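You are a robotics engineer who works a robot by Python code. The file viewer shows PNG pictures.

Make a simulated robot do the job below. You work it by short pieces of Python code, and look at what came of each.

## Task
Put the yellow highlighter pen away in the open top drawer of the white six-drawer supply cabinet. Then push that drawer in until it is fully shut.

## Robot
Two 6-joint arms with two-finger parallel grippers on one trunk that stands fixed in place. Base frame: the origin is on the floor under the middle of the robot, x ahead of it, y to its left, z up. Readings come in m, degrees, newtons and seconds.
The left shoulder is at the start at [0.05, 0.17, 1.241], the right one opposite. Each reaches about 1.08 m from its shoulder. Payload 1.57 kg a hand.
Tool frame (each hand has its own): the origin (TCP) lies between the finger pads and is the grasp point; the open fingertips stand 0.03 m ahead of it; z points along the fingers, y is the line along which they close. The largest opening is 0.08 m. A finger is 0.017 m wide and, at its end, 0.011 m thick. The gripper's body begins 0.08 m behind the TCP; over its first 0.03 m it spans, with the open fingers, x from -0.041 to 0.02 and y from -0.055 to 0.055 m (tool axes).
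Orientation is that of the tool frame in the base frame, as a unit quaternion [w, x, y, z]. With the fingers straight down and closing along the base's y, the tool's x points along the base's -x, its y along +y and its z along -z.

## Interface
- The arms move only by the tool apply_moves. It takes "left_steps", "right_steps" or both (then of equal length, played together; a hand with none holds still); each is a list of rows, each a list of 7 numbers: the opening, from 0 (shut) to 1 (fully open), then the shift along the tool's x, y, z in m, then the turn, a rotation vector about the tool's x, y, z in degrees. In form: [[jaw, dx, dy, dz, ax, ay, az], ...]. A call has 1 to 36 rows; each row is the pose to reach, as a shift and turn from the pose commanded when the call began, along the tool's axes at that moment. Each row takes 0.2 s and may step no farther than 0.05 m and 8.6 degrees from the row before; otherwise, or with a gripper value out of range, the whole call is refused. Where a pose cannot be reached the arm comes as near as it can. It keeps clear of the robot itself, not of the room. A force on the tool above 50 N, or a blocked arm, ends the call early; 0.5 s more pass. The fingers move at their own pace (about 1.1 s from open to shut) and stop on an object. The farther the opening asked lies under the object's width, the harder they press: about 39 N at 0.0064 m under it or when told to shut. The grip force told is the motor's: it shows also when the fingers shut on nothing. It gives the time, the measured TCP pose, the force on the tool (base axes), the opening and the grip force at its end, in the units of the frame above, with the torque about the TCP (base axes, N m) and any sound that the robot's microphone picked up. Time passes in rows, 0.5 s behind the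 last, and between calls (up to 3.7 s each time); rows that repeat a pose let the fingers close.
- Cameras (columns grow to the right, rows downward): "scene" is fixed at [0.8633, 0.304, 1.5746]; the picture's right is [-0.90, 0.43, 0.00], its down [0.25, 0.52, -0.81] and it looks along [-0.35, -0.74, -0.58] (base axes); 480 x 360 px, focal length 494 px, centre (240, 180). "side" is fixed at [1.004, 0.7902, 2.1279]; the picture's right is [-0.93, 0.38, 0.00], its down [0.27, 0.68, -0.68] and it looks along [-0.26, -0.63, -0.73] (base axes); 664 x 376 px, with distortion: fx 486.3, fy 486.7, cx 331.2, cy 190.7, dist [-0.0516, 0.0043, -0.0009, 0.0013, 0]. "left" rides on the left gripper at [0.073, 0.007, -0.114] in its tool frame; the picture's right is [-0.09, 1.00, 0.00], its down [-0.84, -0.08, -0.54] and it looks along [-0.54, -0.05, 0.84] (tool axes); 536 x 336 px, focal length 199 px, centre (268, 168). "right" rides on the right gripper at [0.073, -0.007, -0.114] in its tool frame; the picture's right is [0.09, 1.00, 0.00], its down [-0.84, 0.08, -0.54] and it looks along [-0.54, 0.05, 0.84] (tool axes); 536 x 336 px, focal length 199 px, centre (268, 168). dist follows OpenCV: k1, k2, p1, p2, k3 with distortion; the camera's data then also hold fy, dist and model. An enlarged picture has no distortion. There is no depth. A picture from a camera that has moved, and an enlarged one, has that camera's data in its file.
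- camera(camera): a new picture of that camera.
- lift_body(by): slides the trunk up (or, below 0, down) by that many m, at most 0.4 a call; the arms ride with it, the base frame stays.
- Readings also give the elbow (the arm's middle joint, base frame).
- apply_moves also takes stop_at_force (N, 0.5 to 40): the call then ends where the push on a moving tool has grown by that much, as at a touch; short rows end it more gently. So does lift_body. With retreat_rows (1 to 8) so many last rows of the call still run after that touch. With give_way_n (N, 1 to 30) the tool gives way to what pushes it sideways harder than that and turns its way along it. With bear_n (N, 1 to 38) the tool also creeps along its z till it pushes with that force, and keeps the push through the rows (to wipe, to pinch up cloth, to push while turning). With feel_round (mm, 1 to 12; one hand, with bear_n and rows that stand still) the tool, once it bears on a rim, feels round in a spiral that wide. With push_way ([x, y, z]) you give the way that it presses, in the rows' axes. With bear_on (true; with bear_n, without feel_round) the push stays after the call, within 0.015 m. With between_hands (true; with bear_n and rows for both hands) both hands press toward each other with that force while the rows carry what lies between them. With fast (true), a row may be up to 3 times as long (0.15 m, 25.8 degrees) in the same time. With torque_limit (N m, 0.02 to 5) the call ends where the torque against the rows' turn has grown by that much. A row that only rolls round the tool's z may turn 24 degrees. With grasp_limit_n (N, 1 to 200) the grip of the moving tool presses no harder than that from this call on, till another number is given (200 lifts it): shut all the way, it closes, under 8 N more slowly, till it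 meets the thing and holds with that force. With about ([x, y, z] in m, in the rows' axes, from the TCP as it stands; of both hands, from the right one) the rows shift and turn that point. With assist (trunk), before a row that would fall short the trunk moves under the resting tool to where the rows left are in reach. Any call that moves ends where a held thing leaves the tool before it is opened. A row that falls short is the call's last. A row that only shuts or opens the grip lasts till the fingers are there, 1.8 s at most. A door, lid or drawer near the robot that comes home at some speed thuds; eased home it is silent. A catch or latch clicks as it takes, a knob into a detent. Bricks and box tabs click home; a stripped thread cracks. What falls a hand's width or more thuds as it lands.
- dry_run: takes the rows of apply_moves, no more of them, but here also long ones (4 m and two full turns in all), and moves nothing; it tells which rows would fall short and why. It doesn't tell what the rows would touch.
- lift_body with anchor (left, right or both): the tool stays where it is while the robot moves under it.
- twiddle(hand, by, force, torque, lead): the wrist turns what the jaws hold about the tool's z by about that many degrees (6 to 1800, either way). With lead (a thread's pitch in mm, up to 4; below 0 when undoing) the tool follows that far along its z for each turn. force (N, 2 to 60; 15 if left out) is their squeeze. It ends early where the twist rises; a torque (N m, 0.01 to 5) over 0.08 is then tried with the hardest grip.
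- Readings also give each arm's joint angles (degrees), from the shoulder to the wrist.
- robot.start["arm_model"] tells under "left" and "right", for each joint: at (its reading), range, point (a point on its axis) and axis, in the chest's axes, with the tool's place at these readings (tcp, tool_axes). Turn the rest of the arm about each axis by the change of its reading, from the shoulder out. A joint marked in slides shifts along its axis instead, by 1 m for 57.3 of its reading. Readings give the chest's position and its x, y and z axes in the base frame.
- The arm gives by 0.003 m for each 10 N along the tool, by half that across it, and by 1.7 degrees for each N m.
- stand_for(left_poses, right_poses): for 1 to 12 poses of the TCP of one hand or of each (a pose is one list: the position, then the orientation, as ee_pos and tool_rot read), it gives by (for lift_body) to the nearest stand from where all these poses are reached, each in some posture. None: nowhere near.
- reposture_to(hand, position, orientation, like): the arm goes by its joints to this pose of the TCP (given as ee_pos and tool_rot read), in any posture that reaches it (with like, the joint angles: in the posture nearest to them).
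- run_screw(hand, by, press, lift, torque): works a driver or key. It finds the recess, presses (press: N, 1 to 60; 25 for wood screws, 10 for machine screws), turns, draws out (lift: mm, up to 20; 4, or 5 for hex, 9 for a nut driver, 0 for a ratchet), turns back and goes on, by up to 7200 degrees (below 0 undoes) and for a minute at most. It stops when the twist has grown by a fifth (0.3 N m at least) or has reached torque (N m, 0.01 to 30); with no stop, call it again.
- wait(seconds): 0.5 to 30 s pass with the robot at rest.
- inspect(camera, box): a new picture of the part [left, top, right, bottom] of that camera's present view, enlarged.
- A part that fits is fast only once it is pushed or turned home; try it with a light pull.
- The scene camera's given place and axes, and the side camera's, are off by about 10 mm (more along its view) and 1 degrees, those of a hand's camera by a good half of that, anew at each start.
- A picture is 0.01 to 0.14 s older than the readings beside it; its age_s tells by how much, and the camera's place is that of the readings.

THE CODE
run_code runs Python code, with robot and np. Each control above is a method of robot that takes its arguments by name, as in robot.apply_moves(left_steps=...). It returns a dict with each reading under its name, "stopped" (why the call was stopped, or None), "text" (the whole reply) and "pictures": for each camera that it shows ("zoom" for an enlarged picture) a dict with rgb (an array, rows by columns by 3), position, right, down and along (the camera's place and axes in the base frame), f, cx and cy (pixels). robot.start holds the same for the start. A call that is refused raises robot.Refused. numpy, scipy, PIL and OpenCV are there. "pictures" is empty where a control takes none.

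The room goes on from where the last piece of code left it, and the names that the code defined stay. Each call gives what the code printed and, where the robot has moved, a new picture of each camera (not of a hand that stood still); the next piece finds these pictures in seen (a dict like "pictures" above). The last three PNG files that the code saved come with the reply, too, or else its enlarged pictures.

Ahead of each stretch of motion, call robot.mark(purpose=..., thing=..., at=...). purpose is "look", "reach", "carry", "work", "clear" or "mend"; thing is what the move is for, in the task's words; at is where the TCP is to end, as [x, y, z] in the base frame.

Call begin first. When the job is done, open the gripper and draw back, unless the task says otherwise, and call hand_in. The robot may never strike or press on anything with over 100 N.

Request:
begin()

```text
The code runs in /workdir/runs/start0.
time: 0.0
left_ee_pos: [0.7928, 0.17, 1.0201]
left_tool_rot: [0.0, 0.0, 1.0, 0.0]
left_contact_force: [0.3, 0.5, -0.1]
left_ft_torque: [0.01, 0.0, 0.01]
left_finger_gap: 0.08
left_grip_force: 0.0
left_joint angles: [0.0, 0.0, 8.9, 10.7, 0.0, -90.0, 0.0]
left_elbow: [0.6912, 0.1723, 1.2422]
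right_ee_pos: [0.2053, -0.6368, 1.0203]
right_tool_rot: [-0.001, 0.0, 1.0, -0.001]
right_contact_force: [0.1, 0.3, -0.1]
right_ft_torque: [0.0, 0.01, -0.02]
right_finger_gap: 0.0801
right_grip_force: 0.0
right_joint angles: [71.6, 0.0, 3.1, 2.2, 0.0, -90.0, -71.6]
right_elbow: [0.1756, -0.5425, 1.2428]
trunk travel left (down, up): [-0.746, 0.224]
chest position: [-0.001, -0.0006, 1.2395]
chest axes: [[1.0, 0.0002, -0.0002], [-0.0002, 1.0, 0.0006], [0.0002, -0.0006, 1.0]]
at 0 s; pictures: scene, right, left, side
```

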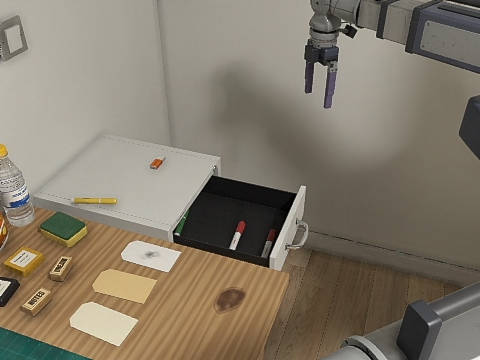

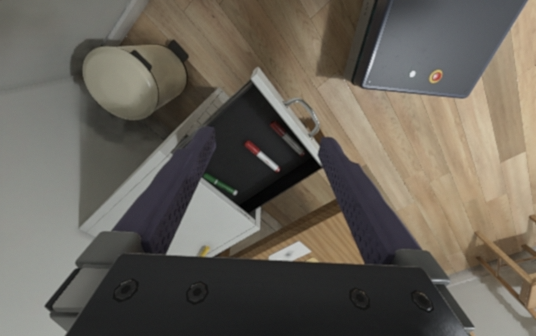

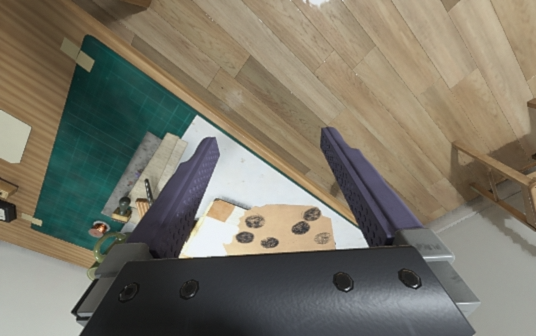

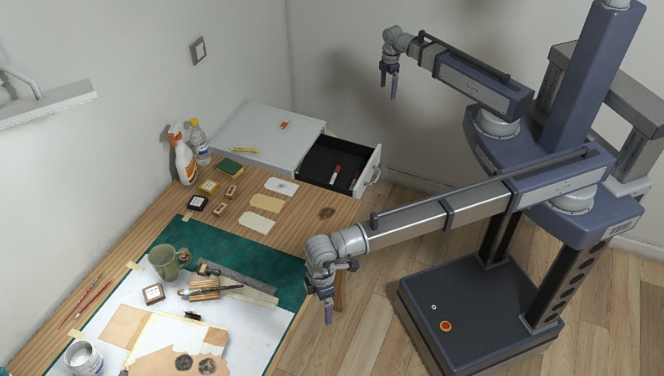

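```python
import json
from PIL import Image
s=robot.start
for k,v in s.items():
    if k not in('pictures','text'): print(k, v)
for k,p in s['pictures'].items():
    print(k,{kk:(vv if kk!='rgb' else vv.shape) for kk,vv in p.items()})
a=robot.inspect(camera='scene',box=[20,120,180,240])
b=robot.inspect(camera='scene',box=[160,160,320,280])
c=robot.inspect(camera='side',box=[200,90,400,210])
for n,r in zip('abc',(a,b,c)):
    p=r['pictures']['zoom']; print({kk:(vv if kk!='rgb' else vv.shape) for kk,vv in p.items()})
    Image.fromarray(p['rgb']).save(n+'.png')
```

```text
stopped None
time 0.0
left_ee_pos [0.7928, 0.17, 1.0201]
left_tool_rot [0.0, 0.0, 1.0, 0.0]
left_contact_force [0.3, 0.5, -0.1]
left_ft_torque [0.01, 0.0, 0.01]
left_finger_gap 0.08
left_grip_force 0.0
left_joint angles [0.0, 0.0, 8.9, 10.7, 0.0, -90.0, 0.0]
left_elbow [0.6912, 0.1723, 1.2422]
right_ee_pos [0.2053, -0.6368, 1.0203]
right_tool_rot [-0.001, 0.0, 1.0, -0.001]
right_contact_force [0.1, 0.3, -0.1]
right_ft_torque [0.0, 0.01, -0.02]
right_finger_gap 0.0801
right_grip_force 0.0
right_joint angles [71.6, 0.0, 3.1, 2.2, 0.0, -90.0, -71.6]
right_elbow [0.1756, -0.5425, 1.2428]
trunk travel left (down, up) [-0.746, 0.224]
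chest position [-0.001, -0.0006, 1.2395]
chest axes [[1.0, 0.0002, -0.0002], [-0.0002, 1.0, 0.0006], [0.0002, -0.0006, 1.0]]
arm_model {'left': {'at': [0.0, 0.0, 8.89, 10.74, 0.0, -90.0, 0.0], 'range': [[-107.0, 107.0], [0.0, 0.0], [0.0, 14.0], [0.0, 14.0], [-164.0, 164.0], [-115.0, 115.0], [-172.0, 172.0]], 'point': [[0.0498, 0.1707, -0.1094], [0.0498, 0.1708, 0.0006], [0.4849, 0.1708, 0.0007], [0.6923, 0.1708, 0.0007], [0.6923, 0.1708, 0.0007], [0.7923, 0.1708, 0.0007], [0.7923, 0.1708, -0.0643]], 'axis': [[-0.0002, 0.0006, 1.0], [0.0, 0.0, 0.0], [1.0, 0.0, 0.0002], [1.0, 0.0, 0.0002], [-1.0, 0.0, -0.0002], [0.0, -1.0, 0.0006], [-0.0001, 0.0006, 1.0]], 'slides': [False, False, True, True, False, False, False], 'tcp': [0.7923, 0.1707, -0.2193], 'tool_axes': [[-1.0, 0.0, -0.0001], [0.0, 1.0, -0.0006], [0.0001, -0.0006, -1.0]]}, 'right': {'at': [71.62, 0.0, 3.07, 2.16, 0.0, -90.0, -71.62], 'range': [[-107.0, 107.0], [0.0, 0.0], [0.0, 14.0], [0.0, 14.0], [-164.0, 164.0], [-115.0, 115.0], [-172.0, 172.0]], 'point': [[0.0498, -0.1693, -0.1092], [0.0498, -0.1692, 0.0008], [0.155, -0.4858, 0.001], [0.1732, -0.5406, 0.0011], [0.1732, -0.5406, 0.0011], [0.2047, -0.6355, 0.0011], [0.2047, -0.6356, -0.0639]], 'axis': [[0.0002, -0.0006, -1.0], [0.0, 0.0, 0.0], [0.3154, -0.949, 0.0007], [0.3154, -0.949, 0.0007], [0.3154, -0.949, 0.0007], [-0.949, -0.3153, 0.0001], [0.0001, -0.0006, -1.0]], 'slides': [False, False, True, True, False, False, False], 'tcp': [0.2048, -0.6357, -0.2189], 'tool_axes': [[-1.0, 0.0, -0.0001], [0.0, 1.0, -0.0006], [0.0001, -0.0006, -1.0]]}}
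scene {'position': array([0.8633, 0.304 , 1.5746]), 'right': array([-0.9029,  0.4298,  0.    ]), 'down': array([ 0.2494,  0.5241, -0.8143]), 'along': array([-0.35  , -0.7353, -0.5804]), 'f': 494.5, 'cx': 240.0, 'cy': 180.0, 'age_s': 0.096, 'rgb': (360, 480, 3)}
right {'position': array([ 0.1326, -0.6449,  1.1332]), 'right': array([-9.370e-02,  9.956e-01,  3.000e-04]), 'down': array([0.8368, 0.0786, 0.5417]), 'along': array([ 0.5394,  0.051 , -0.8406]), 'f': 199.3, 'cx': 268.0, 'cy': 168.0, 'age_s': 0.042, 'rgb': (336, 536, 3)}
left {'position': array([0.7204, 0.176 , 1.1348]), 'right': array([ 9.00e-02,  9.96e-01, -4.00e-04]), 'down': array([ 0.8364, -0.0753,  0.543 ]), 'along': array([ 0.5408, -0.0493, -0.8398]), 'f': 199.3, 'cx': 268.0, 'cy': 168.0, 'age_s': 0.044, 'rgb': (336, 536, 3)}
side {'position': array([1.004 , 0.7902, 2.1279]), 'right': array([-0.9263,  0.3767,  0.    ]), 'down': array([ 0.2749,  0.6759, -0.6839]), 'along': array([-0.2576, -0.6335, -0.7296]), 'f': 486.3, 'cx': 331.2, 'cy': 190.7, 'fy': 486.7, 'dist': array([-0.0516,  0.0043, -0.0009,  0.0013,  0.    ]), 'model': 'radial', 'age_s': 0.072, 'rgb': (376, 664, 3)}
{'position': array([0.8633, 0.304 , 1.5746]), 'right': array([-0.9029,  0.4298,  0.    ]), 'down': array([ 0.2494,  0.5241, -0.8143]), 'along': array([-0.35  , -0.7353, -0.5804]), 'f': 1483.6, 'cx': 660.0, 'cy': 180.0, 'age_s': 0.096, 'rgb': (360, 480, 3)}
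{'position': array([0.8633, 0.304 , 1.5746]), 'right': array([-0.9029,  0.4298,  0.    ]), 'down': array([ 0.2494,  0.5241, -0.8143]), 'along': array([-0.35  , -0.7353, -0.5804]), 'f': 1483.6, 'cx': 240.0, 'cy': 60.0, 'age_s': 0.096, 'rgb': (360, 480, 3)}
{'position': array([1.004 , 0.7902, 2.1279]), 'right': array([-0.9263,  0.3767,  0.    ]), 'down': array([ 0.2749,  0.6759, -0.6839]), 'along': array([-0.2576, -0.6335, -0.7296]), 'f': 1518.7, 'cx': 430.5, 'cy': 316.0, 'age_s': 0.072, 'rgb': (377, 664, 3)}
at 0 s; pictures: a.png, b.png, c.png
```

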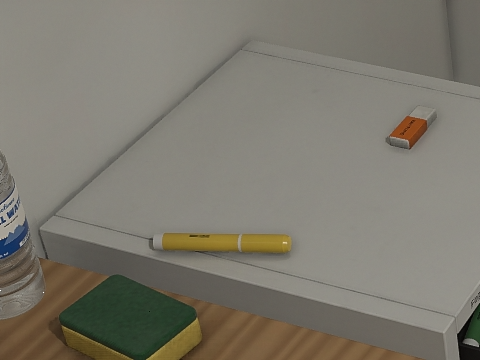

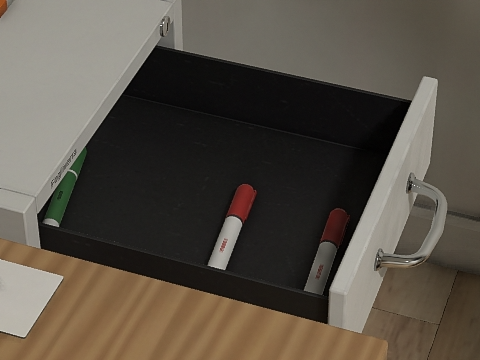

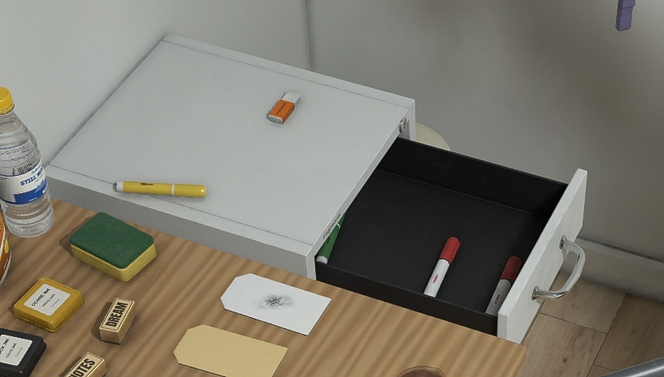

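```python
Z={'a':a['pictures']['zoom'],'b':b['pictures']['zoom'],'c':c['pictures']['zoom']}
d=robot.inspect(camera='right',box=[170,50,340,190]);Z['d']=d['pictures']['zoom']
e=robot.inspect(camera='right',box=[160,160,330,270]);Z['e']=e['pictures']['zoom']
f=robot.inspect(camera='right',box=[60,70,260,250]);Z['f']=f['pictures']['zoom']
for n in 'def':
    p=Z[n]; print({kk:(vv if kk!='rgb' else vv.shape) for kk,vv in p.items()})
    im=Image.fromarray(p['rgb']); im.resize((im.width*2,im.height*2),Image.LANCZOS).save(n+'.png')
```

```text
{'position': array([ 0.1326, -0.6449,  1.1332]), 'right': array([-9.370e-02,  9.956e-01,  3.000e-04]), 'down': array([0.8368, 0.0786, 0.5417]), 'along': array([ 0.5394,  0.051 , -0.8406]), 'f': 478.4, 'cx': 299.2, 'cy': 283.2, 'age_s': 0.042, 'rgb': (336, 536, 3)}
{'position': array([ 0.1326, -0.6449,  1.1332]), 'right': array([-9.370e-02,  9.956e-01,  3.000e-04]), 'down': array([0.8368, 0.0786, 0.5417]), 'along': array([ 0.5394,  0.051 , -0.8406]), 'f': 608.8, 'cx': 338.3, 'cy': 24.4, 'age_s': 0.042, 'rgb': (336, 536, 3)}
{'position': array([ 0.1326, -0.6449,  1.1332]), 'right': array([-9.370e-02,  9.956e-01,  3.000e-04]), 'down': array([0.8368, 0.0786, 0.5417]), 'along': array([ 0.5394,  0.051 , -0.8406]), 'f': 372.1, 'cx': 469.6, 'cy': 182.9, 'age_s': 0.042, 'rgb': (336, 536, 3)}
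at 0 s; pictures: d.png, e.png, f.png
```

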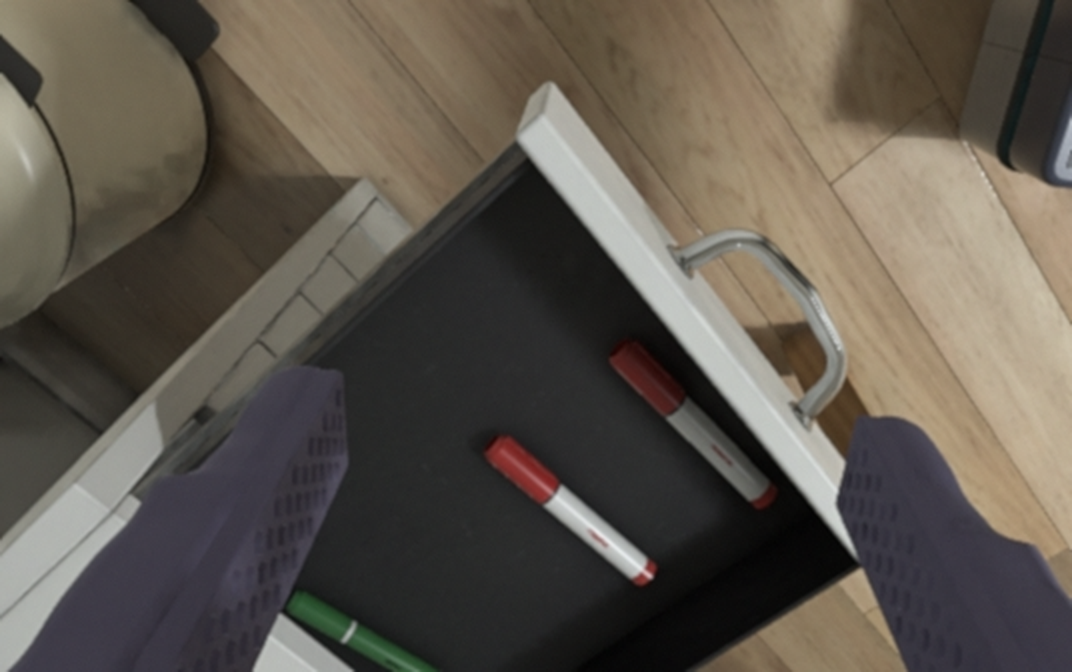

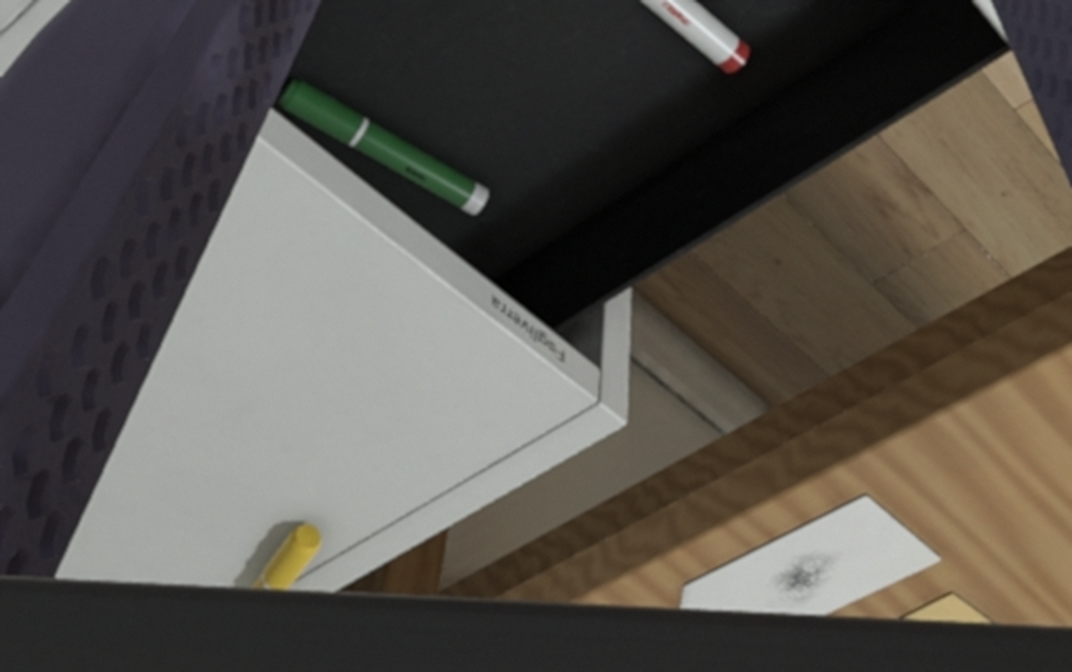

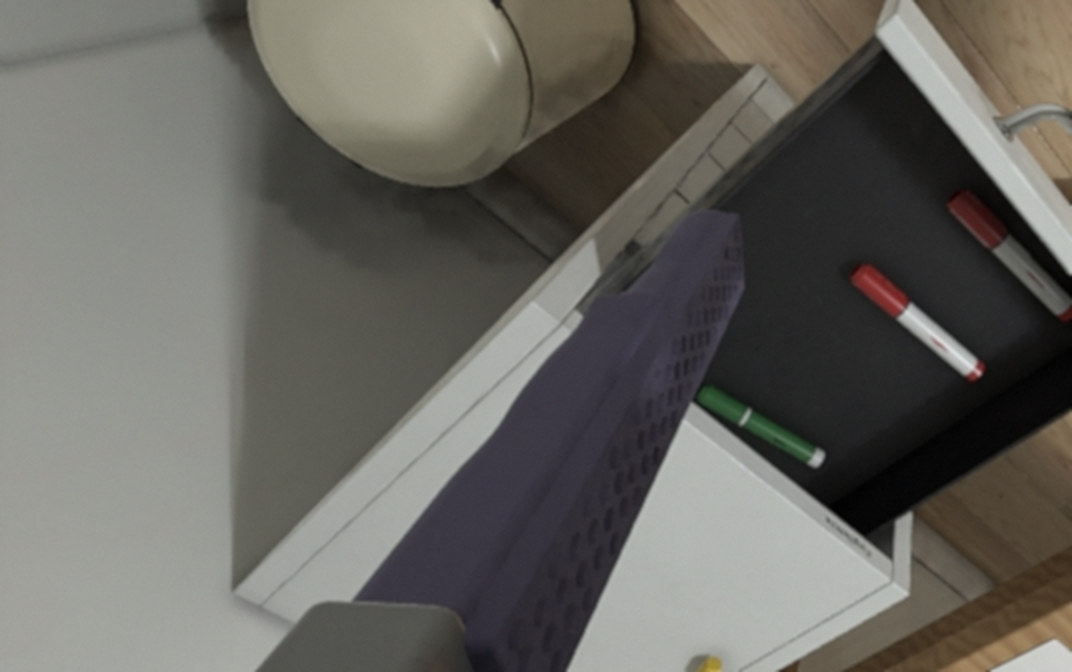

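```python
def ray(p,u,v):
    d=p['right']*(u-p['cx'])/p['f']+p['down']*(v-p['cy'])/p.get('fy',p['f'])+p['along']
    return np.array(p['position']),d/np.linalg.norm(d)
def tri(*rs):
    A=np.zeros((3,3));B=np.zeros(3)
    for o,d in rs:
        M=np.eye(3)-np.outer(d,d);A+=M;B+=M@o
    x=np.linalg.solve(A,B)
    return x,[np.linalg.norm(np.cross(x-o,d)) for o,d in rs]
def onz(r,z):
    o,d=r;return o+d*(z-o[2])/d[2]
def proj(p,x):
    v=np.array(x)-p['position'];z=v@p['along']
    return np.array([p['cx']+p['f']*(v@p['right'])/z,p['cy']+p.get('fy',p['f'])*(v@p['down'])/z])
np.set_printoptions(precision=4,suppress=True)
for n in 'abc':
    p=Z[n]
    im=Image.fromarray(p['rgb']); im.resize((im.width*2,im.height*2),Image.LANCZOS).save(n+'.png')
```

```text
at 0 s; pictures: a.png, b.png, c.png
```

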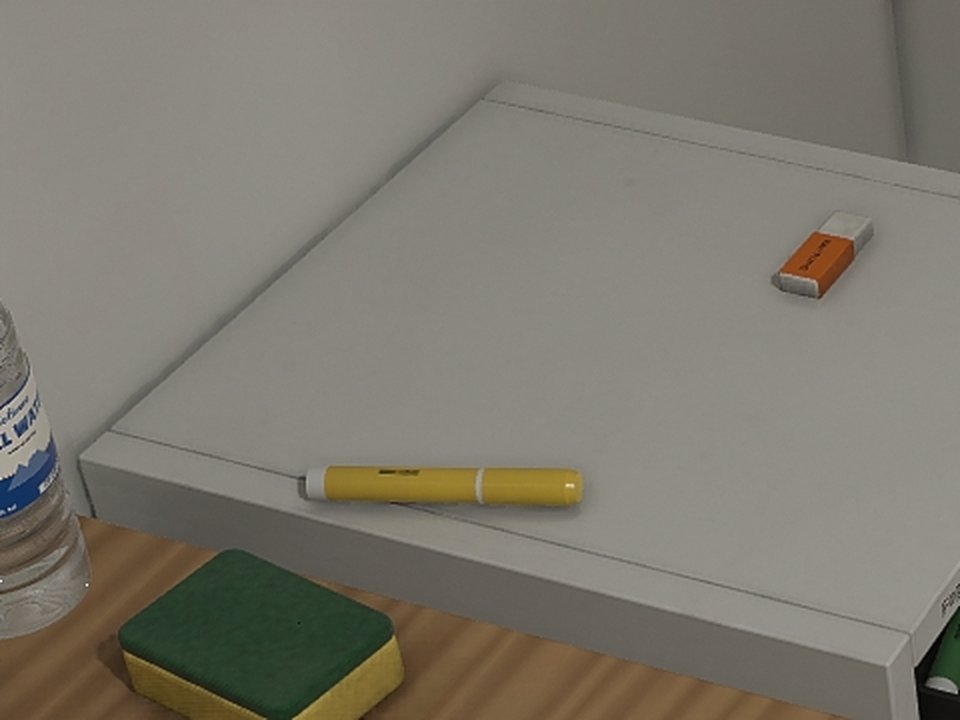

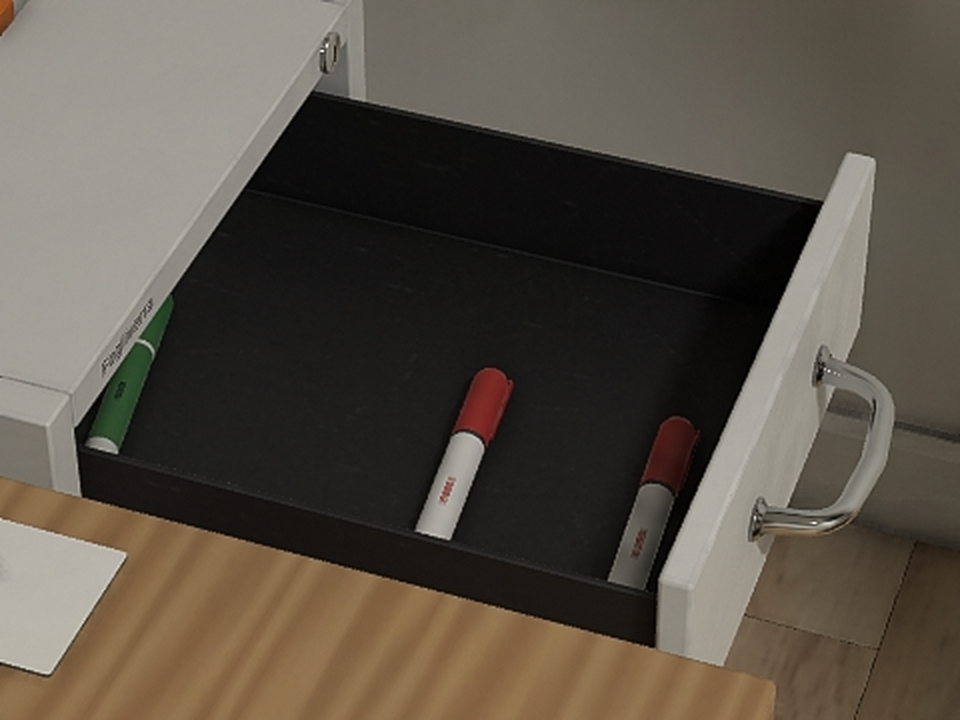

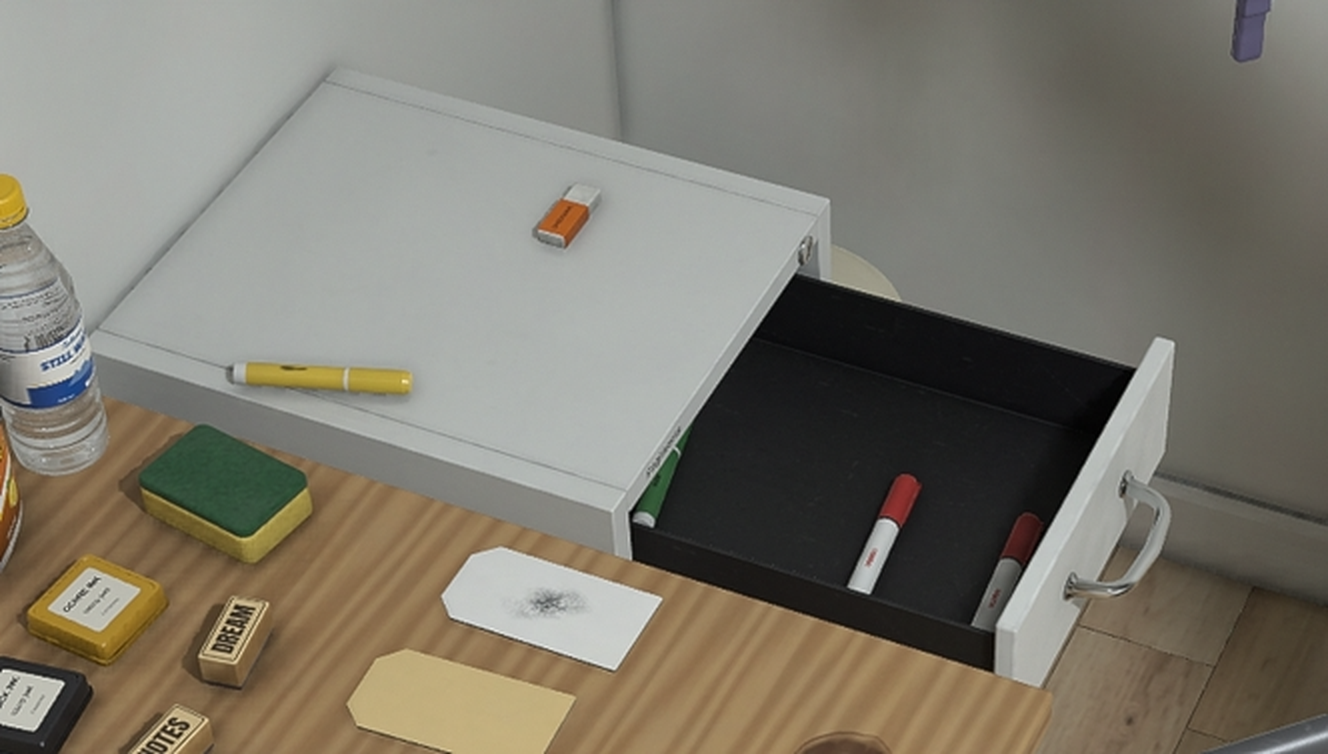

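```python
def R2(n,u,v): return ray(Z[n],u/2,v/2)
pts={
'cab_front_near':[('a',888,666),('c',612,512),('e',625,423)],
'cab_front_near_in':[('a',909,633),('c',626,490),('e',598,401)],
'cab_front_far':[('c',829,199),('f',534,302)],
'cab_back_far':[('a',503,81),('c',340,67),('f',234,592)],
'cab_back_near':[('a',80,458),('c',84,346)],
'pen_cap':[('a',581,487),('c',411,382),('e',309,531)],
'pen_tail':[('a',306,484),('c',233,374)],
'front_far_top_out':[('b',875,157),('c',1174,342),('d',549,82)],
'front_near_top_out':[('b',686,588),('c',1015,635)],
'h_far':[('b',820,367),('c',1125,486),('d',682,262)],
'h_near':[('b',757,520),('c',1071,587),('d',801,414)],
'red1_cap':[('b',493,376),('c',908,480),('d',496,446)],
'red2_cap':[('b',680,423),('c',1031,518),('d',622,350)],
'green_tail':[('b',101,447),('c',644,520),('e',484,203)],
'tag_corner':[('b',127,552),('c',662,599),('e',866,494)],
'tag_corner2':[('b',50,674),('c',614,669),('e',940,560)],
}
P={}
for k,l in pts.items():
    x,e=tri(*[R2(*q) for q in l]);P[k]=x;print(k,x,np.round(e,4))
```

```text
cab_front_near [ 0.6179 -0.6219  0.7227] [0.0187 0.0215 0.0033]
cab_front_near_in [ 0.6028 -0.6367  0.7238] [0.019  0.0212 0.0026]
cab_front_far [ 0.3654 -0.8644  0.7183] [0.013 0.013]
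cab_back_far [ 0.6551 -1.1536  0.7357] [0.023  0.0235 0.004 ]
cab_back_near [ 0.9102 -0.6853  0.8984] [0.0094 0.0094]
pen_cap [ 0.707  -0.7824  0.7344] [0.0202 0.0208 0.0021]
pen_tail [ 0.8387 -0.5717  0.9439] [0.0083 0.0083]
front_far_top_out [ 0.1805 -0.6594  0.6987] [0.0216 0.0223 0.0015]
front_near_top_out [ 0.4365 -0.3822  0.7636] [0.0207 0.0207]
h_far [ 0.2547 -0.5863  0.6484] [0.0197 0.0239 0.0065]
h_near [ 0.3314 -0.5105  0.6462] [0.0189 0.0225 0.0053]
red1_cap [ 0.381  -0.678   0.6188] [0.0199 0.0239 0.0047]
red2_cap [ 0.315  -0.61    0.6174] [0.0198 0.0238 0.0055]
green_tail [ 0.5707 -0.7072  0.621 ] [0.0212 0.0225 0.0018]
tag_corner [ 0.6227 -0.5042  0.7531] [0.0186 0.0204 0.0022]
tag_corner2 [ 0.6706 -0.4575  0.7528] [0.0172 0.0193 0.0024]
at 0 s; pictures: none, as the robot has not moved
```

```python
def zoom(n,cam,box,sc=2):
    r=robot.inspect(camera=cam,box=box);p=r['pictures']['zoom'];Z[n]=p
    im=Image.fromarray(p['rgb']); im.resize((im.width*sc,im.height*sc),Image.LANCZOS).save(n+'.png')
    return p
zoom('g','scene',[270,40,370,115])
zoom('h','side',[340,50,446,110])
zoom('i','side',[270,275,376,335])
for n,hand in (('g','right'),('h','right'),('i','left')):
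    t=np.array(s[hand+'_ee_pos'])
    for sy in(-1,1):
        print(n,sy,2*proj(Z[n],t+[0,sy*0.0455,-0.03]))
```

```text
g -1 [336.124  591.4069]
g 1 [521.3818 734.8165]
h -1 [460.3602 415.3151]
h 1 [585.8691 569.3176]
i -1 [512.9769 200.1432]
i 1 [666.8409 554.9082]
at 0 s; pictures: g.png, h.png, i.png
```

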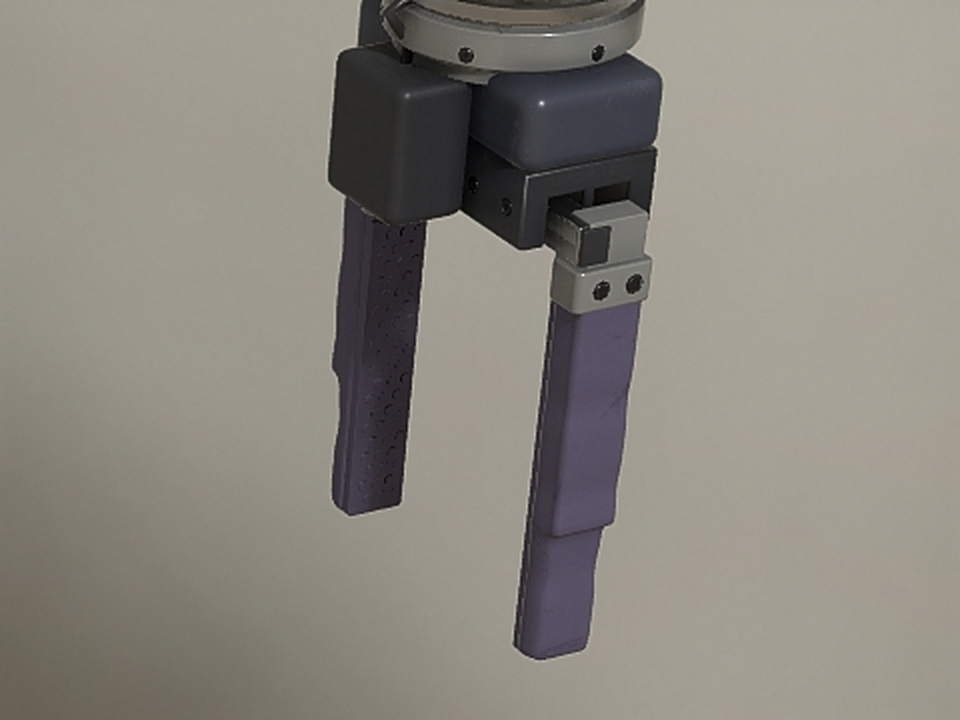

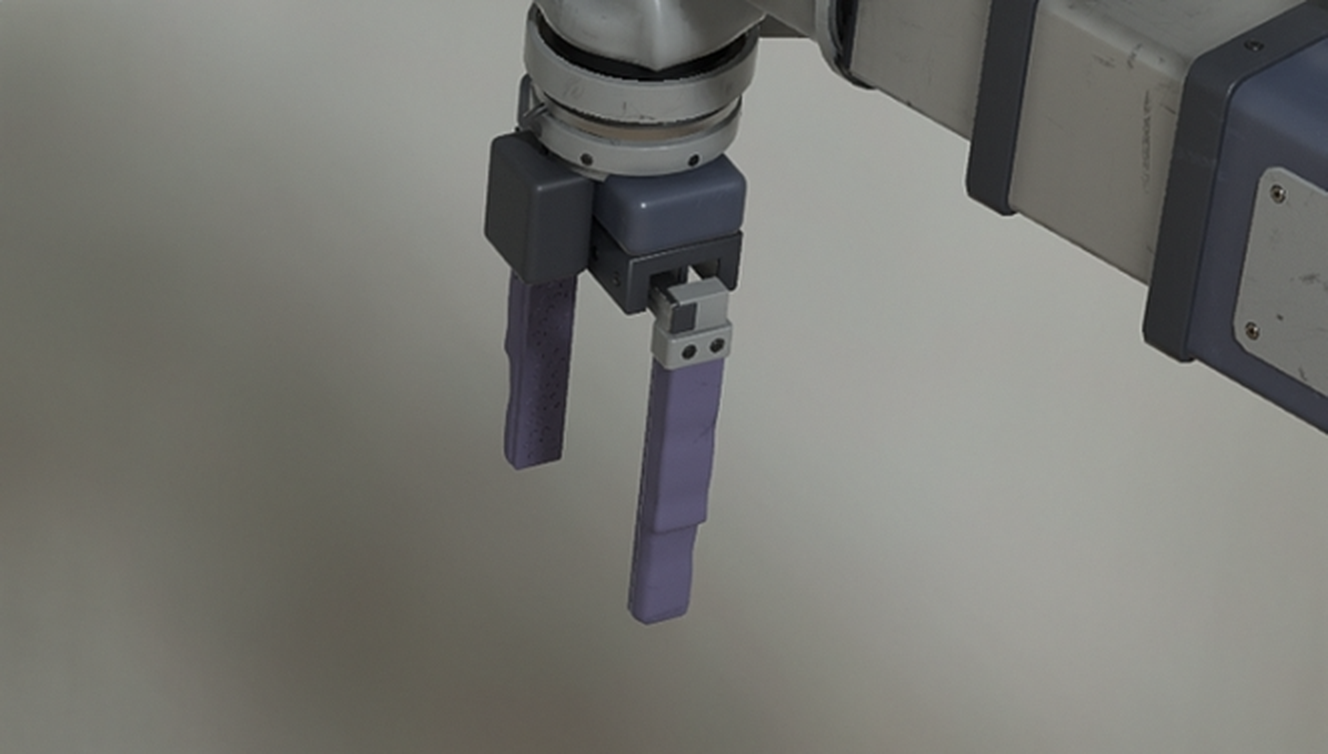

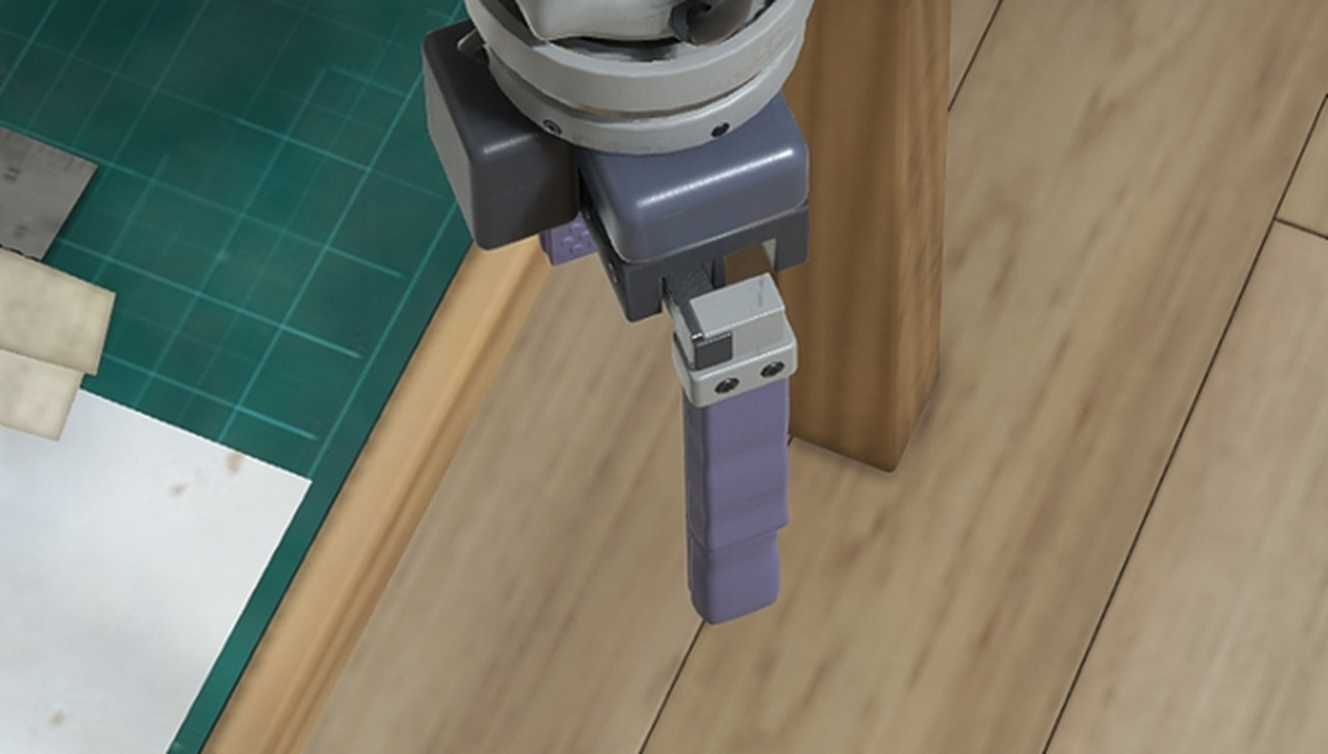

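```python
from scipy.optimize import least_squares
from scipy.spatial.transform import Rotation as Rot
camof={'a':'scene','b':'scene','g':'scene','c':'side','h':'side','i':'side','d':'right','e':'right','f':'right'}
def corr(p,c):
    M=np.array([p['right'],p['down'],p['along']]).T
    M2=M@Rot.from_rotvec(c[3:]).as_matrix()
    q=dict(p);q['position']=np.array(p['position'])+M@c[:3];q['right'],q['down'],q['along']=M2.T
    return q
def Q(q): return Rot.from_quat([q[1],q[2],q[3],q[0]])
tr=np.array(s['right_ee_pos']);Rr=Q(s['right_tool_rot']);tl=np.array(s['left_ee_pos']);Rl=Q(s['left_tool_rot'])
known=[('g',376,510,tr+Rr.apply([0,-.04,.03])),('g',563,655,tr+Rr.apply([0,.050,.03])),
('h',540,465,tr+Rr.apply([0,-.04,.03])),('h',667,620,tr+Rr.apply([0,.050,.03])),
('i',577,259,tl+Rl.apply([0,-.04,.03])),('i',744,615,tl+Rl.apply([0,.050,.03])),
('d',343,373,tr+Rr.apply([.0085,-.04,.03])),('d',347,464,tr+Rr.apply([-.0085,-.04,.03])),
('d',860,418,tr+Rr.apply([.0085,.04,.03])),('d',837,505,tr+Rr.apply([-.0085,.04,.03]))]
for n,u,v,x in known: print(n,u,v,2*proj(Z[n],x))
cams=['scene','side','right']
same_z=[['cab_front_near','cab_front_near_in','cab_front_far','cab_back_far','cab_back_near'],['pen_cap','pen_tail'],['front_far_top_out','front_near_top_out'],['h_far','h_near'],['red1_cap','red2_cap'],['tag_corner','tag_corner2']]
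def BA():
    names=list(pts)
    for k in names:
        if k not in P: P[k]=tri(*[R2(*q) for q in pts[k]])[0]
    def res(x):
        C={c:x[6*i:6*i+6] for i,c in enumerate(cams)};X={k:x[18+3*i:21+3*i] for i,k in enumerate(names)}
        ZZ={n:corr(Z[n],C[camof[n]]) for n in camof}
        r=[]
        for c in cams:
            k=0.6 if c=='right' else 1
            r+=list(C[c][:3]/(np.array([.007,.007,.012])*k))+list(C[c][3:]/(np.radians(.7)*k))
        for k in names:
            for n,u,v in pts[k]: r+=list((2*proj(ZZ[n],X[k])-[u,v])/3)
        for n,u,v,xx in known: r+=list((2*proj(ZZ[n],xx)-[u,v])/5)
        for g in same_z:
            zs=np.array([X[k][2] for k in g]);r+=list((zs-zs.mean())/.001)
        return np.array(r)
    x0=np.concatenate([np.zeros(18)]+[P[k] for k in names])
    o=least_squares(res,x0,loss='soft_l1',x_scale=0.01)
    C={c:o.x[6*i:6*i+6] for i,c in enumerate(cams)}
    for i,k in enumerate(names):
        P[k]=o.x[18+3*i:21+3*i]
        print(k,P[k],[np.round(2*proj(corr(Z[n],C[camof[n]]),P[k])-[u,v],0).tolist() for n,u,v in pts[k]])
    for n,u,v,xx in known: print(n,np.round(2*proj(corr(Z[n],C[camof[n]]),xx)-[u,v]))
    for c in cams: print(c,C[c][:3],np.degrees(C[c][3:]))
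    print(o.cost)
    return C
C=BA()
```

```text
g 376 510 [346.8707 599.2525]
g 563 655 [531.0961 742.5106]
h 540 465 [467.8395 424.0194]
h 667 620 [592.3305 577.288 ]
i 577 259 [521.8898 220.6935]
i 744 615 [674.8191 573.3035]
d 343 373 [361.5749 402.5891]
d 347 464 [365.6085 495.682 ]
d 860 418 [852.6336 444.7185]
d 837 505 [829.4233 533.1253]
cab_front_near [ 0.6333 -0.6207  0.7188] [[-1.0, -1.0], [-0.0, -1.0], [2.0, -0.0]]
cab_front_near_in [ 0.6183 -0.6361  0.719 ] [[0.0, -0.0], [-0.0, 0.0], [0.0, 0.0]]
cab_front_far [ 0.3816 -0.8725  0.7193] [[-0.0, 2.0], [-1.0, -1.0]]
cab_back_far [ 0.6747 -1.1677  0.7194] [[-1.0, -0.0], [-0.0, 0.0], [1.0, -3.0]]
cab_back_near [ 0.927  -0.9142  0.7191] [[1.0, -1.0], [-1.0, 1.0]]
pen_cap [ 0.7238 -0.7834  0.7278] [[-0.0, 0.0], [1.0, 0.0], [-0.0, 0.0]]
pen_tail [ 0.8363 -0.838   0.7278] [[-0.0, 0.0], [0.0, -1.0]]
front_far_top_out [ 0.1922 -0.6613  0.6919] [[8.0, 1.0], [8.0, 0.0], [-9.0, 7.0]]
front_near_top_out [ 0.419  -0.4431  0.6919] [[1.0, 1.0], [-2.0, -2.0]]
h_far [ 0.2687 -0.587   0.6431] [[-2.0, 0.0], [-1.0, -0.0], [1.0, -2.0]]
h_near [ 0.3454 -0.5099  0.6428] [[-0.0, -1.0], [-1.0, 0.0], [1.0, -1.0]]
red1_cap [ 0.396  -0.6787  0.6119] [[-0.0, -0.0], [0.0, 0.0], [0.0, -0.0]]
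red2_cap [ 0.3294 -0.6102  0.612 ] [[-1.0, -0.0], [-0.0, 0.0], [1.0, -1.0]]
green_tail [ 0.5868 -0.7072  0.6146] [[1.0, 1.0], [1.0, 0.0], [-2.0, 2.0]]
tag_corner [ 0.637  -0.5025  0.7507] [[1.0, 1.0], [-0.0, -1.0], [-1.0, 1.0]]
tag_corner2 [ 0.6847 -0.4549  0.7508] [[-0.0, -0.0], [-0.0, 0.0], [0.0, -1.0]]
g [ 0. -0.]
g [-3. -1.]
h [1. 0.]
h [-1. -1.]
i [9. 1.]
i [-6. -0.]
d [ 1. -4.]
d [2. 5.]
d [ 0. -4.]
d [-2.  3.]
scene [-0.0012  0.0027 -0.002 ] [-0.9787 -0.2388 -0.2754]
side [-0.0037 -0.0013 -0.    ] [ 0.3149 -0.5177 -0.3379]
right [0.0003 0.0025 0.0073] [-0.4924  0.1996  0.0686]
17.39864985965557
at 0 s; pictures: none, as the robot has not moved
```

```python
U=np.array([1,-1,0])/2**.5;W=np.array([1,1,0])/2**.5
def uw(x): return np.array([x@U,x@W,x[2]])
def xyz(u,w,z): return u*U+w*W+[0,0,z]
def RC(n,u,v,sc=2): return ray(corr(Z[n],C[camof[n]]),u/sc,v/sc)
for k in P: print(k,uw(P[k]))
print('table corner',uw(onz(RC('b',772,682),.75)),uw(onz(RC('c',1050,692),.75)))
print('table edge near left hand',uw(onz(RC('i',520,260),.75)),uw(onz(RC('i',260,740),.75)))
print('bottle',uw(onz(RC('c',55,440),.75)),'sponge',uw(onz(RC('c',225,480),.78)))
print('left hand',uw(tl),'right',uw(tr))
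print('handle outer',[uw(onz(RC('d',*q),.643)) for q in [(760,236),(800,280),(830,320),(846,360)]])
print('front top',[uw(onz(RC('d',*q),.692)) for q in [(517,138),(545,113),(838,515)]],[uw(onz(RC('b',*q),.692)) for q in [(848,153),(875,157),(660,580),(686,588)]])
print('far wall floor',[uw(onz(RC('b',*q),.603)) for q in [(255,192),(700,292)]])
def pose(az,lean):
    a=np.radians(az);l=np.radians(lean);h=np.array([np.cos(a),np.sin(a),0]);up=np.array([0,0,1.])
    z=h*np.sin(l)-up*np.cos(l);x=-h*np.cos(l)-up*np.sin(l);y=np.cross(z,x)
    return Rot.from_matrix(np.array([x,y,z]).T)
def q4(R): q=R.as_quat();return [q[3],q[0],q[1],q[2]]
pc=(P['pen_cap']+P['pen_tail'])/2;dd=P['pen_tail']-P['pen_cap'];az=np.degrees(np.arctan2(dd[1],dd[0]));print(pc,az,np.linalg.norm(dd))
Rg=pose(az,25);g=pc-Rg.apply([0,0,.025])
print(robot.stand_for(right_poses=[list(g)+q4(Rg)])['text'])
def row(p0,R0,p,R,j): return [j]+list(R0.inv().apply(np.array(p)-p0))+list(np.degrees((R0.inv()*R).as_rotvec()))
pre=g+[0,0,.1]
print(robot.dry_run(right_steps=[row(tr,Rr,pre,Rg,.6)])['text'])
print(robot.dry_run(right_steps=[row(tr,Rr,pre,Rg,.6)],left_steps=[row(tl,Rl,tl+[0,0,pre[2]+.22*np.cos(np.radians(25))-1.24],Rl,1)])['text'])
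print(robot.dry_run(right_steps=[[1,0,0,.01*i,0,0,0] for i in range(1,15)])['text'])
```

```text
cab_front_near [0.8867 0.0089 0.7188]
cab_front_near_in [ 0.887  -0.0126  0.719 ]
cab_front_far [ 0.8868 -0.3472  0.7193]
cab_back_far [ 1.3028 -0.3486  0.7194]
cab_back_near [1.3019 0.009  0.7191]
pen_cap [ 1.0657 -0.0421  0.7278]
pen_tail [ 1.1839 -0.0013  0.7278]
front_far_top_out [ 0.6035 -0.3317  0.6919]
front_near_top_out [ 0.6096 -0.0171  0.6919]
h_far [ 0.6051 -0.225   0.6431]
h_near [ 0.6048 -0.1163  0.6428]
red1_cap [ 0.7599 -0.1999  0.6119]
red2_cap [ 0.6644 -0.1985  0.612 ]
green_tail [ 0.915  -0.0852  0.6146]
tag_corner [0.8058 0.0952 0.7507]
tag_corner2 [0.8059 0.1625 0.7508]
table corner [0.5521 0.0738 0.75  ] [0.5519 0.0726 0.75  ]
table edge near left hand [0.5506 0.5294 0.75  ] [0.5521 0.677  0.75  ]
bottle [1.2417 0.123  0.75  ] sponge [1.0962 0.1365 0.78  ]
left hand [0.4404 0.6808 1.0201] right [ 0.5955 -0.3051  1.0203]
handle outer [array([ 0.5689, -0.2102,  0.643 ]), array([ 0.5656, -0.1791,  0.643 ]), array([ 0.565 , -0.1516,  0.643 ]), array([ 0.5701, -0.1276,  0.643 ])]
front top [array([ 0.6235, -0.3238,  0.692 ]), array([ 0.6081, -0.3235,  0.692 ]), array([ 0.6169, -0.0796,  0.692 ])] [array([ 0.6208, -0.3299,  0.692 ]), array([ 0.6075, -0.3313,  0.692 ]), array([ 0.6217, -0.0182,  0.692 ]), array([ 0.6102, -0.0175,  0.692 ])]
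far wall floor [array([ 0.932 , -0.3052,  0.603 ]), array([ 0.6855, -0.3064,  0.603 ])]
[ 0.7801 -0.8107  0.7278] -25.93917111004905 0.1250272237503307
by: None
right hand would fall short: row 1 (row 1: the arm can't take that pose from this posture; short by 0.61 m and 36.0 degrees; no clear posture reaches the last pose from here; with assist the robot looks for a place from which the rows are in reach)
left hand would fall short: row 1 (row 1: the arm can't take that pose from this posture; short by 0.19 m and 0.0 degrees; no clear posture reaches the last pose from here; with assist the robot looks for a place from which the rows are in reach)
right hand would fall short: row 1 (row 1: the arm can't take that pose from this posture; short by 0.61 m and 36.0 degrees; no clear posture reaches the last pose from here; with assist the robot looks for a place from which the rows are in reach)
right hand would fall short: row 1, 2, 3, 4, 5, 6, 7, 8, 9, 10, 11, 12, 13, 14 (row 1: the arm can't take that pose from this posture; short by 0.01 m and 0.0 degrees; no clear posture reaches the last pose from here; with assist the robot looks for a place from which the rows are in reach)
at 0 s; pictures: scene, side
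```

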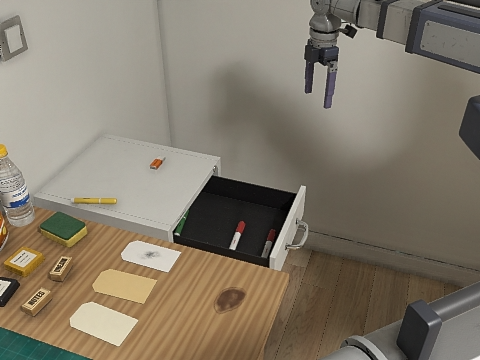

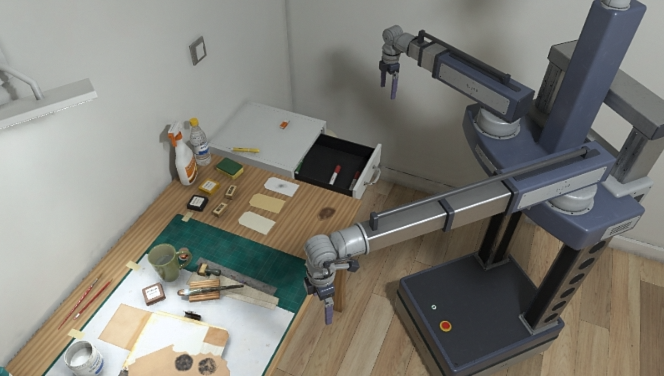

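```python
SH=np.array([.05,-.17,0])
for lean in (20,25,28,30,35,40,45):
    R_=pose(az,lean);g_=pc-R_.apply([0,0,.025]);wr=g_-R_.apply([0,0,.22])
    hi=g_+[0,0,1.2403-wr[2]]
    print(lean,np.linalg.norm((wr-SH)[:2]),wr[2],robot.stand_for(right_poses=[list(g_)+q4(R_)])['text'],'|',robot.stand_for(right_poses=[list(hi)+q4(R_)])['text'])
    # path with const wrist height
    w0=tr-Rr.apply([0,0,.22]);w1=hi-R_.apply([0,0,.22]);rv=(Rr.inv()*R_).as_rotvec()
    rows=[]
    for t in np.linspace(0,1,16)[1:]:
        Rt=Rr*Rot.from_rotvec(rv*t);rows.append(row(tr,Rr,w0+(w1-w0)*t+Rt.apply([0,0,.22]),Rt,.6))
    print('   ',robot.dry_run(right_steps=rows)['text'])
print(robot.dry_run(right_steps=[[1,0,0,.01*i,0,0,0] for i in range(1,5)],left_steps=[[1,0,0,.01*i,0,0,0] for i in range(1,5)]))
```

```text
20 0.8907854221836373 0.9579801391986047 by: None | by: None
    right hand would fall short: row 15 (row 15: joint 2, 3 at its end (1 is at the shoulder); short by 0.021 m and 1.0 degrees; no clear posture reaches the last pose from here; with assist the robot looks for a place from which the rows are in reach)
25 0.8718959098268534 0.9498008549300365 by: None | by: None
    every row is in reach
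28 0.860932735601674 0.9440776073564943 by: None | by: None
    every row is in reach
30 0.8537967021526702 0.9399316710332446 by: None | by: None
    every row is in reach
35 0.8366228379795853 0.9284476979568602 by: None | by: None
    every row is in reach
40 0.820501270626612 0.9154363356702068 by: None | by: None
    every row is in reach
45 0.8055499568385788 0.9009966084967613 by: None | by: 0.0
    every row is in reach
{'stopped': None, 'text': "left hand would fall short: row 1, 2, 3, 4 (row 1: the arm can't take that pose from this posture; short by 0.01 m and 0.0 degrees; no clear posture reaches the last pose from here; with assist the robot looks for a place from which the rows are in reach)\nright hand would fall short: row 1, 2, 3, 4 (row 1: the arm can't take that pose from this posture; short by 0.01 m and 0.0 degrees; no clear posture reaches the last pose from here; with assist the robot looks for a place from which the rows are in reach)", 'left hand would fall short': "row 1, 2, 3, 4 (row 1: the arm can't take that pose from this posture; short by 0.01 m and 0.0 degrees; no clear posture reaches the last pose from here; with assist the robot looks for a place from which the rows are in reach)", 'right hand would fall short': "row 1, 2, 3, 4 (row 1: the arm can't take that pose from this posture; short by 0.01 m and 0.0 degrees; no clear posture reaches the last pose from here; with assist the robot looks for a place from which the rows are in reach)", 'pictures': {}}
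at 0 s; pictures: scene, side
```

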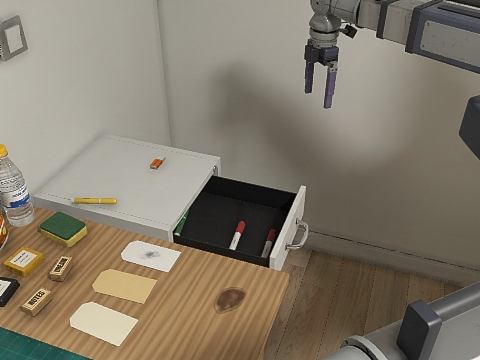

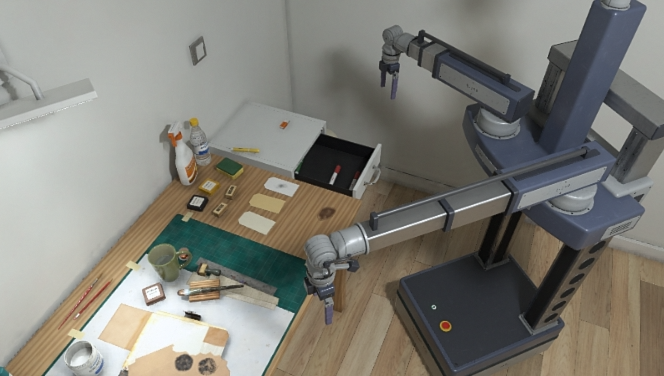

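```python
L=.22
cur={'p':tr.copy(),'R':Rr,'j':1.0}
def upd(r,j=None):
    cur['p']=np.array(r['right_ee_pos']);cur['R']=Q(r['right_tool_rot'])
    if j is not None: cur['j']=j
    print(r['text'])
def path(p1,R1,j1,n):
    # wrist stays at its height; p1's z is ignored
    p0,R0,j0=cur['p'],cur['R'],cur['j']
    w0=p0-R0.apply([0,0,L]);w1=np.array(p1)-R1.apply([0,0,L]);w1[2]=w0[2]
    rv=(R0.inv()*R1).as_rotvec();rows=[]
    for t in np.linspace(0,1,n+1)[1:]:
        t=t*t*(3-2*t);Rt=R0*Rot.from_rotvec(rv*t)
        rows.append([float(v) for v in row(p0,R0,w0+(w1-w0)*t+Rt.apply([0,0,L]),Rt,j0+(j1-j0)*t)])
    return rows
LEAN=27
Rg=pose(az,LEAN);g=pc-Rg.apply([0,0,.025])
rows=path(g,Rg,.6,20)
print(robot.dry_run(right_steps=rows)['text'])
robot.mark(purpose='reach',thing='yellow highlighter pen',at=[float(v) for v in g])
r=robot.apply_moves(right_steps=rows);upd(r,.6)
```

```text
every row is in reach
time: 4.5
left_ee_pos: [0.7932, 0.1696, 1.02]
left_tool_rot: [-0.001, 0.0, 1.0, 0.001]
left_contact_force: [0.8, -0.7, 0.4]
left_ft_torque: [-0.03, -0.01, -0.02]
left_finger_gap: 0.08
left_grip_force: 0.0
left_joint angles: [0.0, 0.0, 8.9, 10.7, 0.0, -90.0, 0.0]
left_elbow: [0.6937, 0.1705, 1.241]
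right_ee_pos: [0.7706, -0.8059, 1.0436]
right_tool_rot: [0.226, 0.218, 0.948, -0.051]
right_contact_force: [0.5, 0.6, -0.3]
right_ft_torque: [-0.04, 0.03, 0.01]
right_finger_gap: 0.048
right_grip_force: 0.0
right_joint angles: [43.2, 0.0, 13.6, 13.0, 8.5, -64.3, -19.1]
right_elbow: [0.6075, -0.6957, 1.2429]
right joints allow a turn about the tool's z of: [190.0, -150.0]
trunk travel left (down, up): [-0.746, 0.224]
chest position: [0.0017, -0.0008, 1.2399]
chest axes: [[1.0, 0.0, -0.0008], [0.0, 1.0, 0.0009], [0.0008, -0.0009, 1.0]]
at 5 s; pictures: scene, right, side
```

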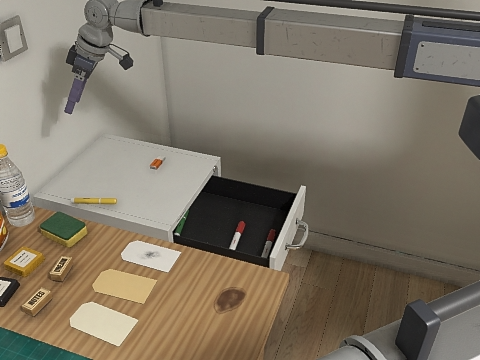

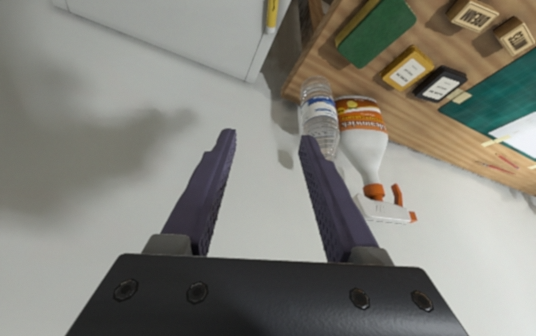

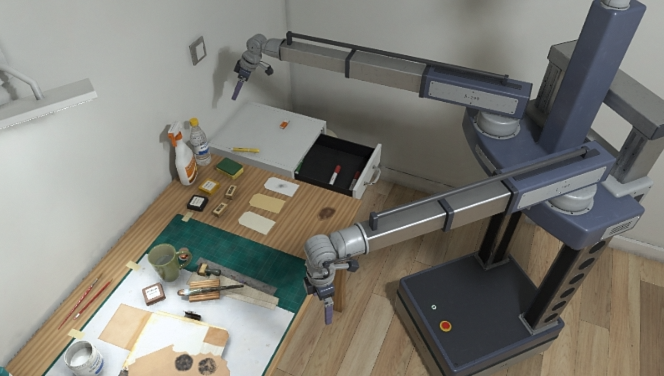

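```python
zoom('j','right',[200,0,344,90]);camof['j']='right'
zoom('k','scene',[40,60,120,120]);camof['k']='scene'
zoom('l','right',[200,100,344,190]);camof['l']='right'
for k in ('pen_cap','pen_tail','cab_back_near'): print(k,2*proj(corr(Z['j'],C['right']),P[k]))
for n in 'kl':
  for t in ([.0085,-.024,.03],[-.0085,-.024,.03],[.0085,.024,.03],[-.0085,.024,.03],[0,.034,.03]):
    print(n,t,2*proj(corr(Z[n],C[camof[n]]),cur['p']+cur['R'].apply(t)))
```

```text
pen_cap [ 604.1201 -615.4553]
pen_tail [528.7862 229.0556]
cab_back_near [398.2474 616.8634]
k [0.0085, -0.024, 0.03] [452.3038 513.9481]
k [-0.0085, -0.024, 0.03] [369.527  479.0608]
k [0.0085, 0.024, 0.03] [383.8415 629.0276]
k [-0.0085, 0.024, 0.03] [298.0252 593.408 ]
k [0, 0.034, 0.03] [325.8422 636.1249]
l [0.0085, -0.024, 0.03] [265.2417 227.2417]
l [-0.0085, -0.024, 0.03] [264.6785 379.2106]
l [0.0085, 0.024, 0.03] [747.0417 268.5496]
l [-0.0085, 0.024, 0.03] [718.0872 415.6843]
l [0, 0.034, 0.03] [827.546  352.2718]
at 5 s; pictures: j.png, k.png, l.png
```

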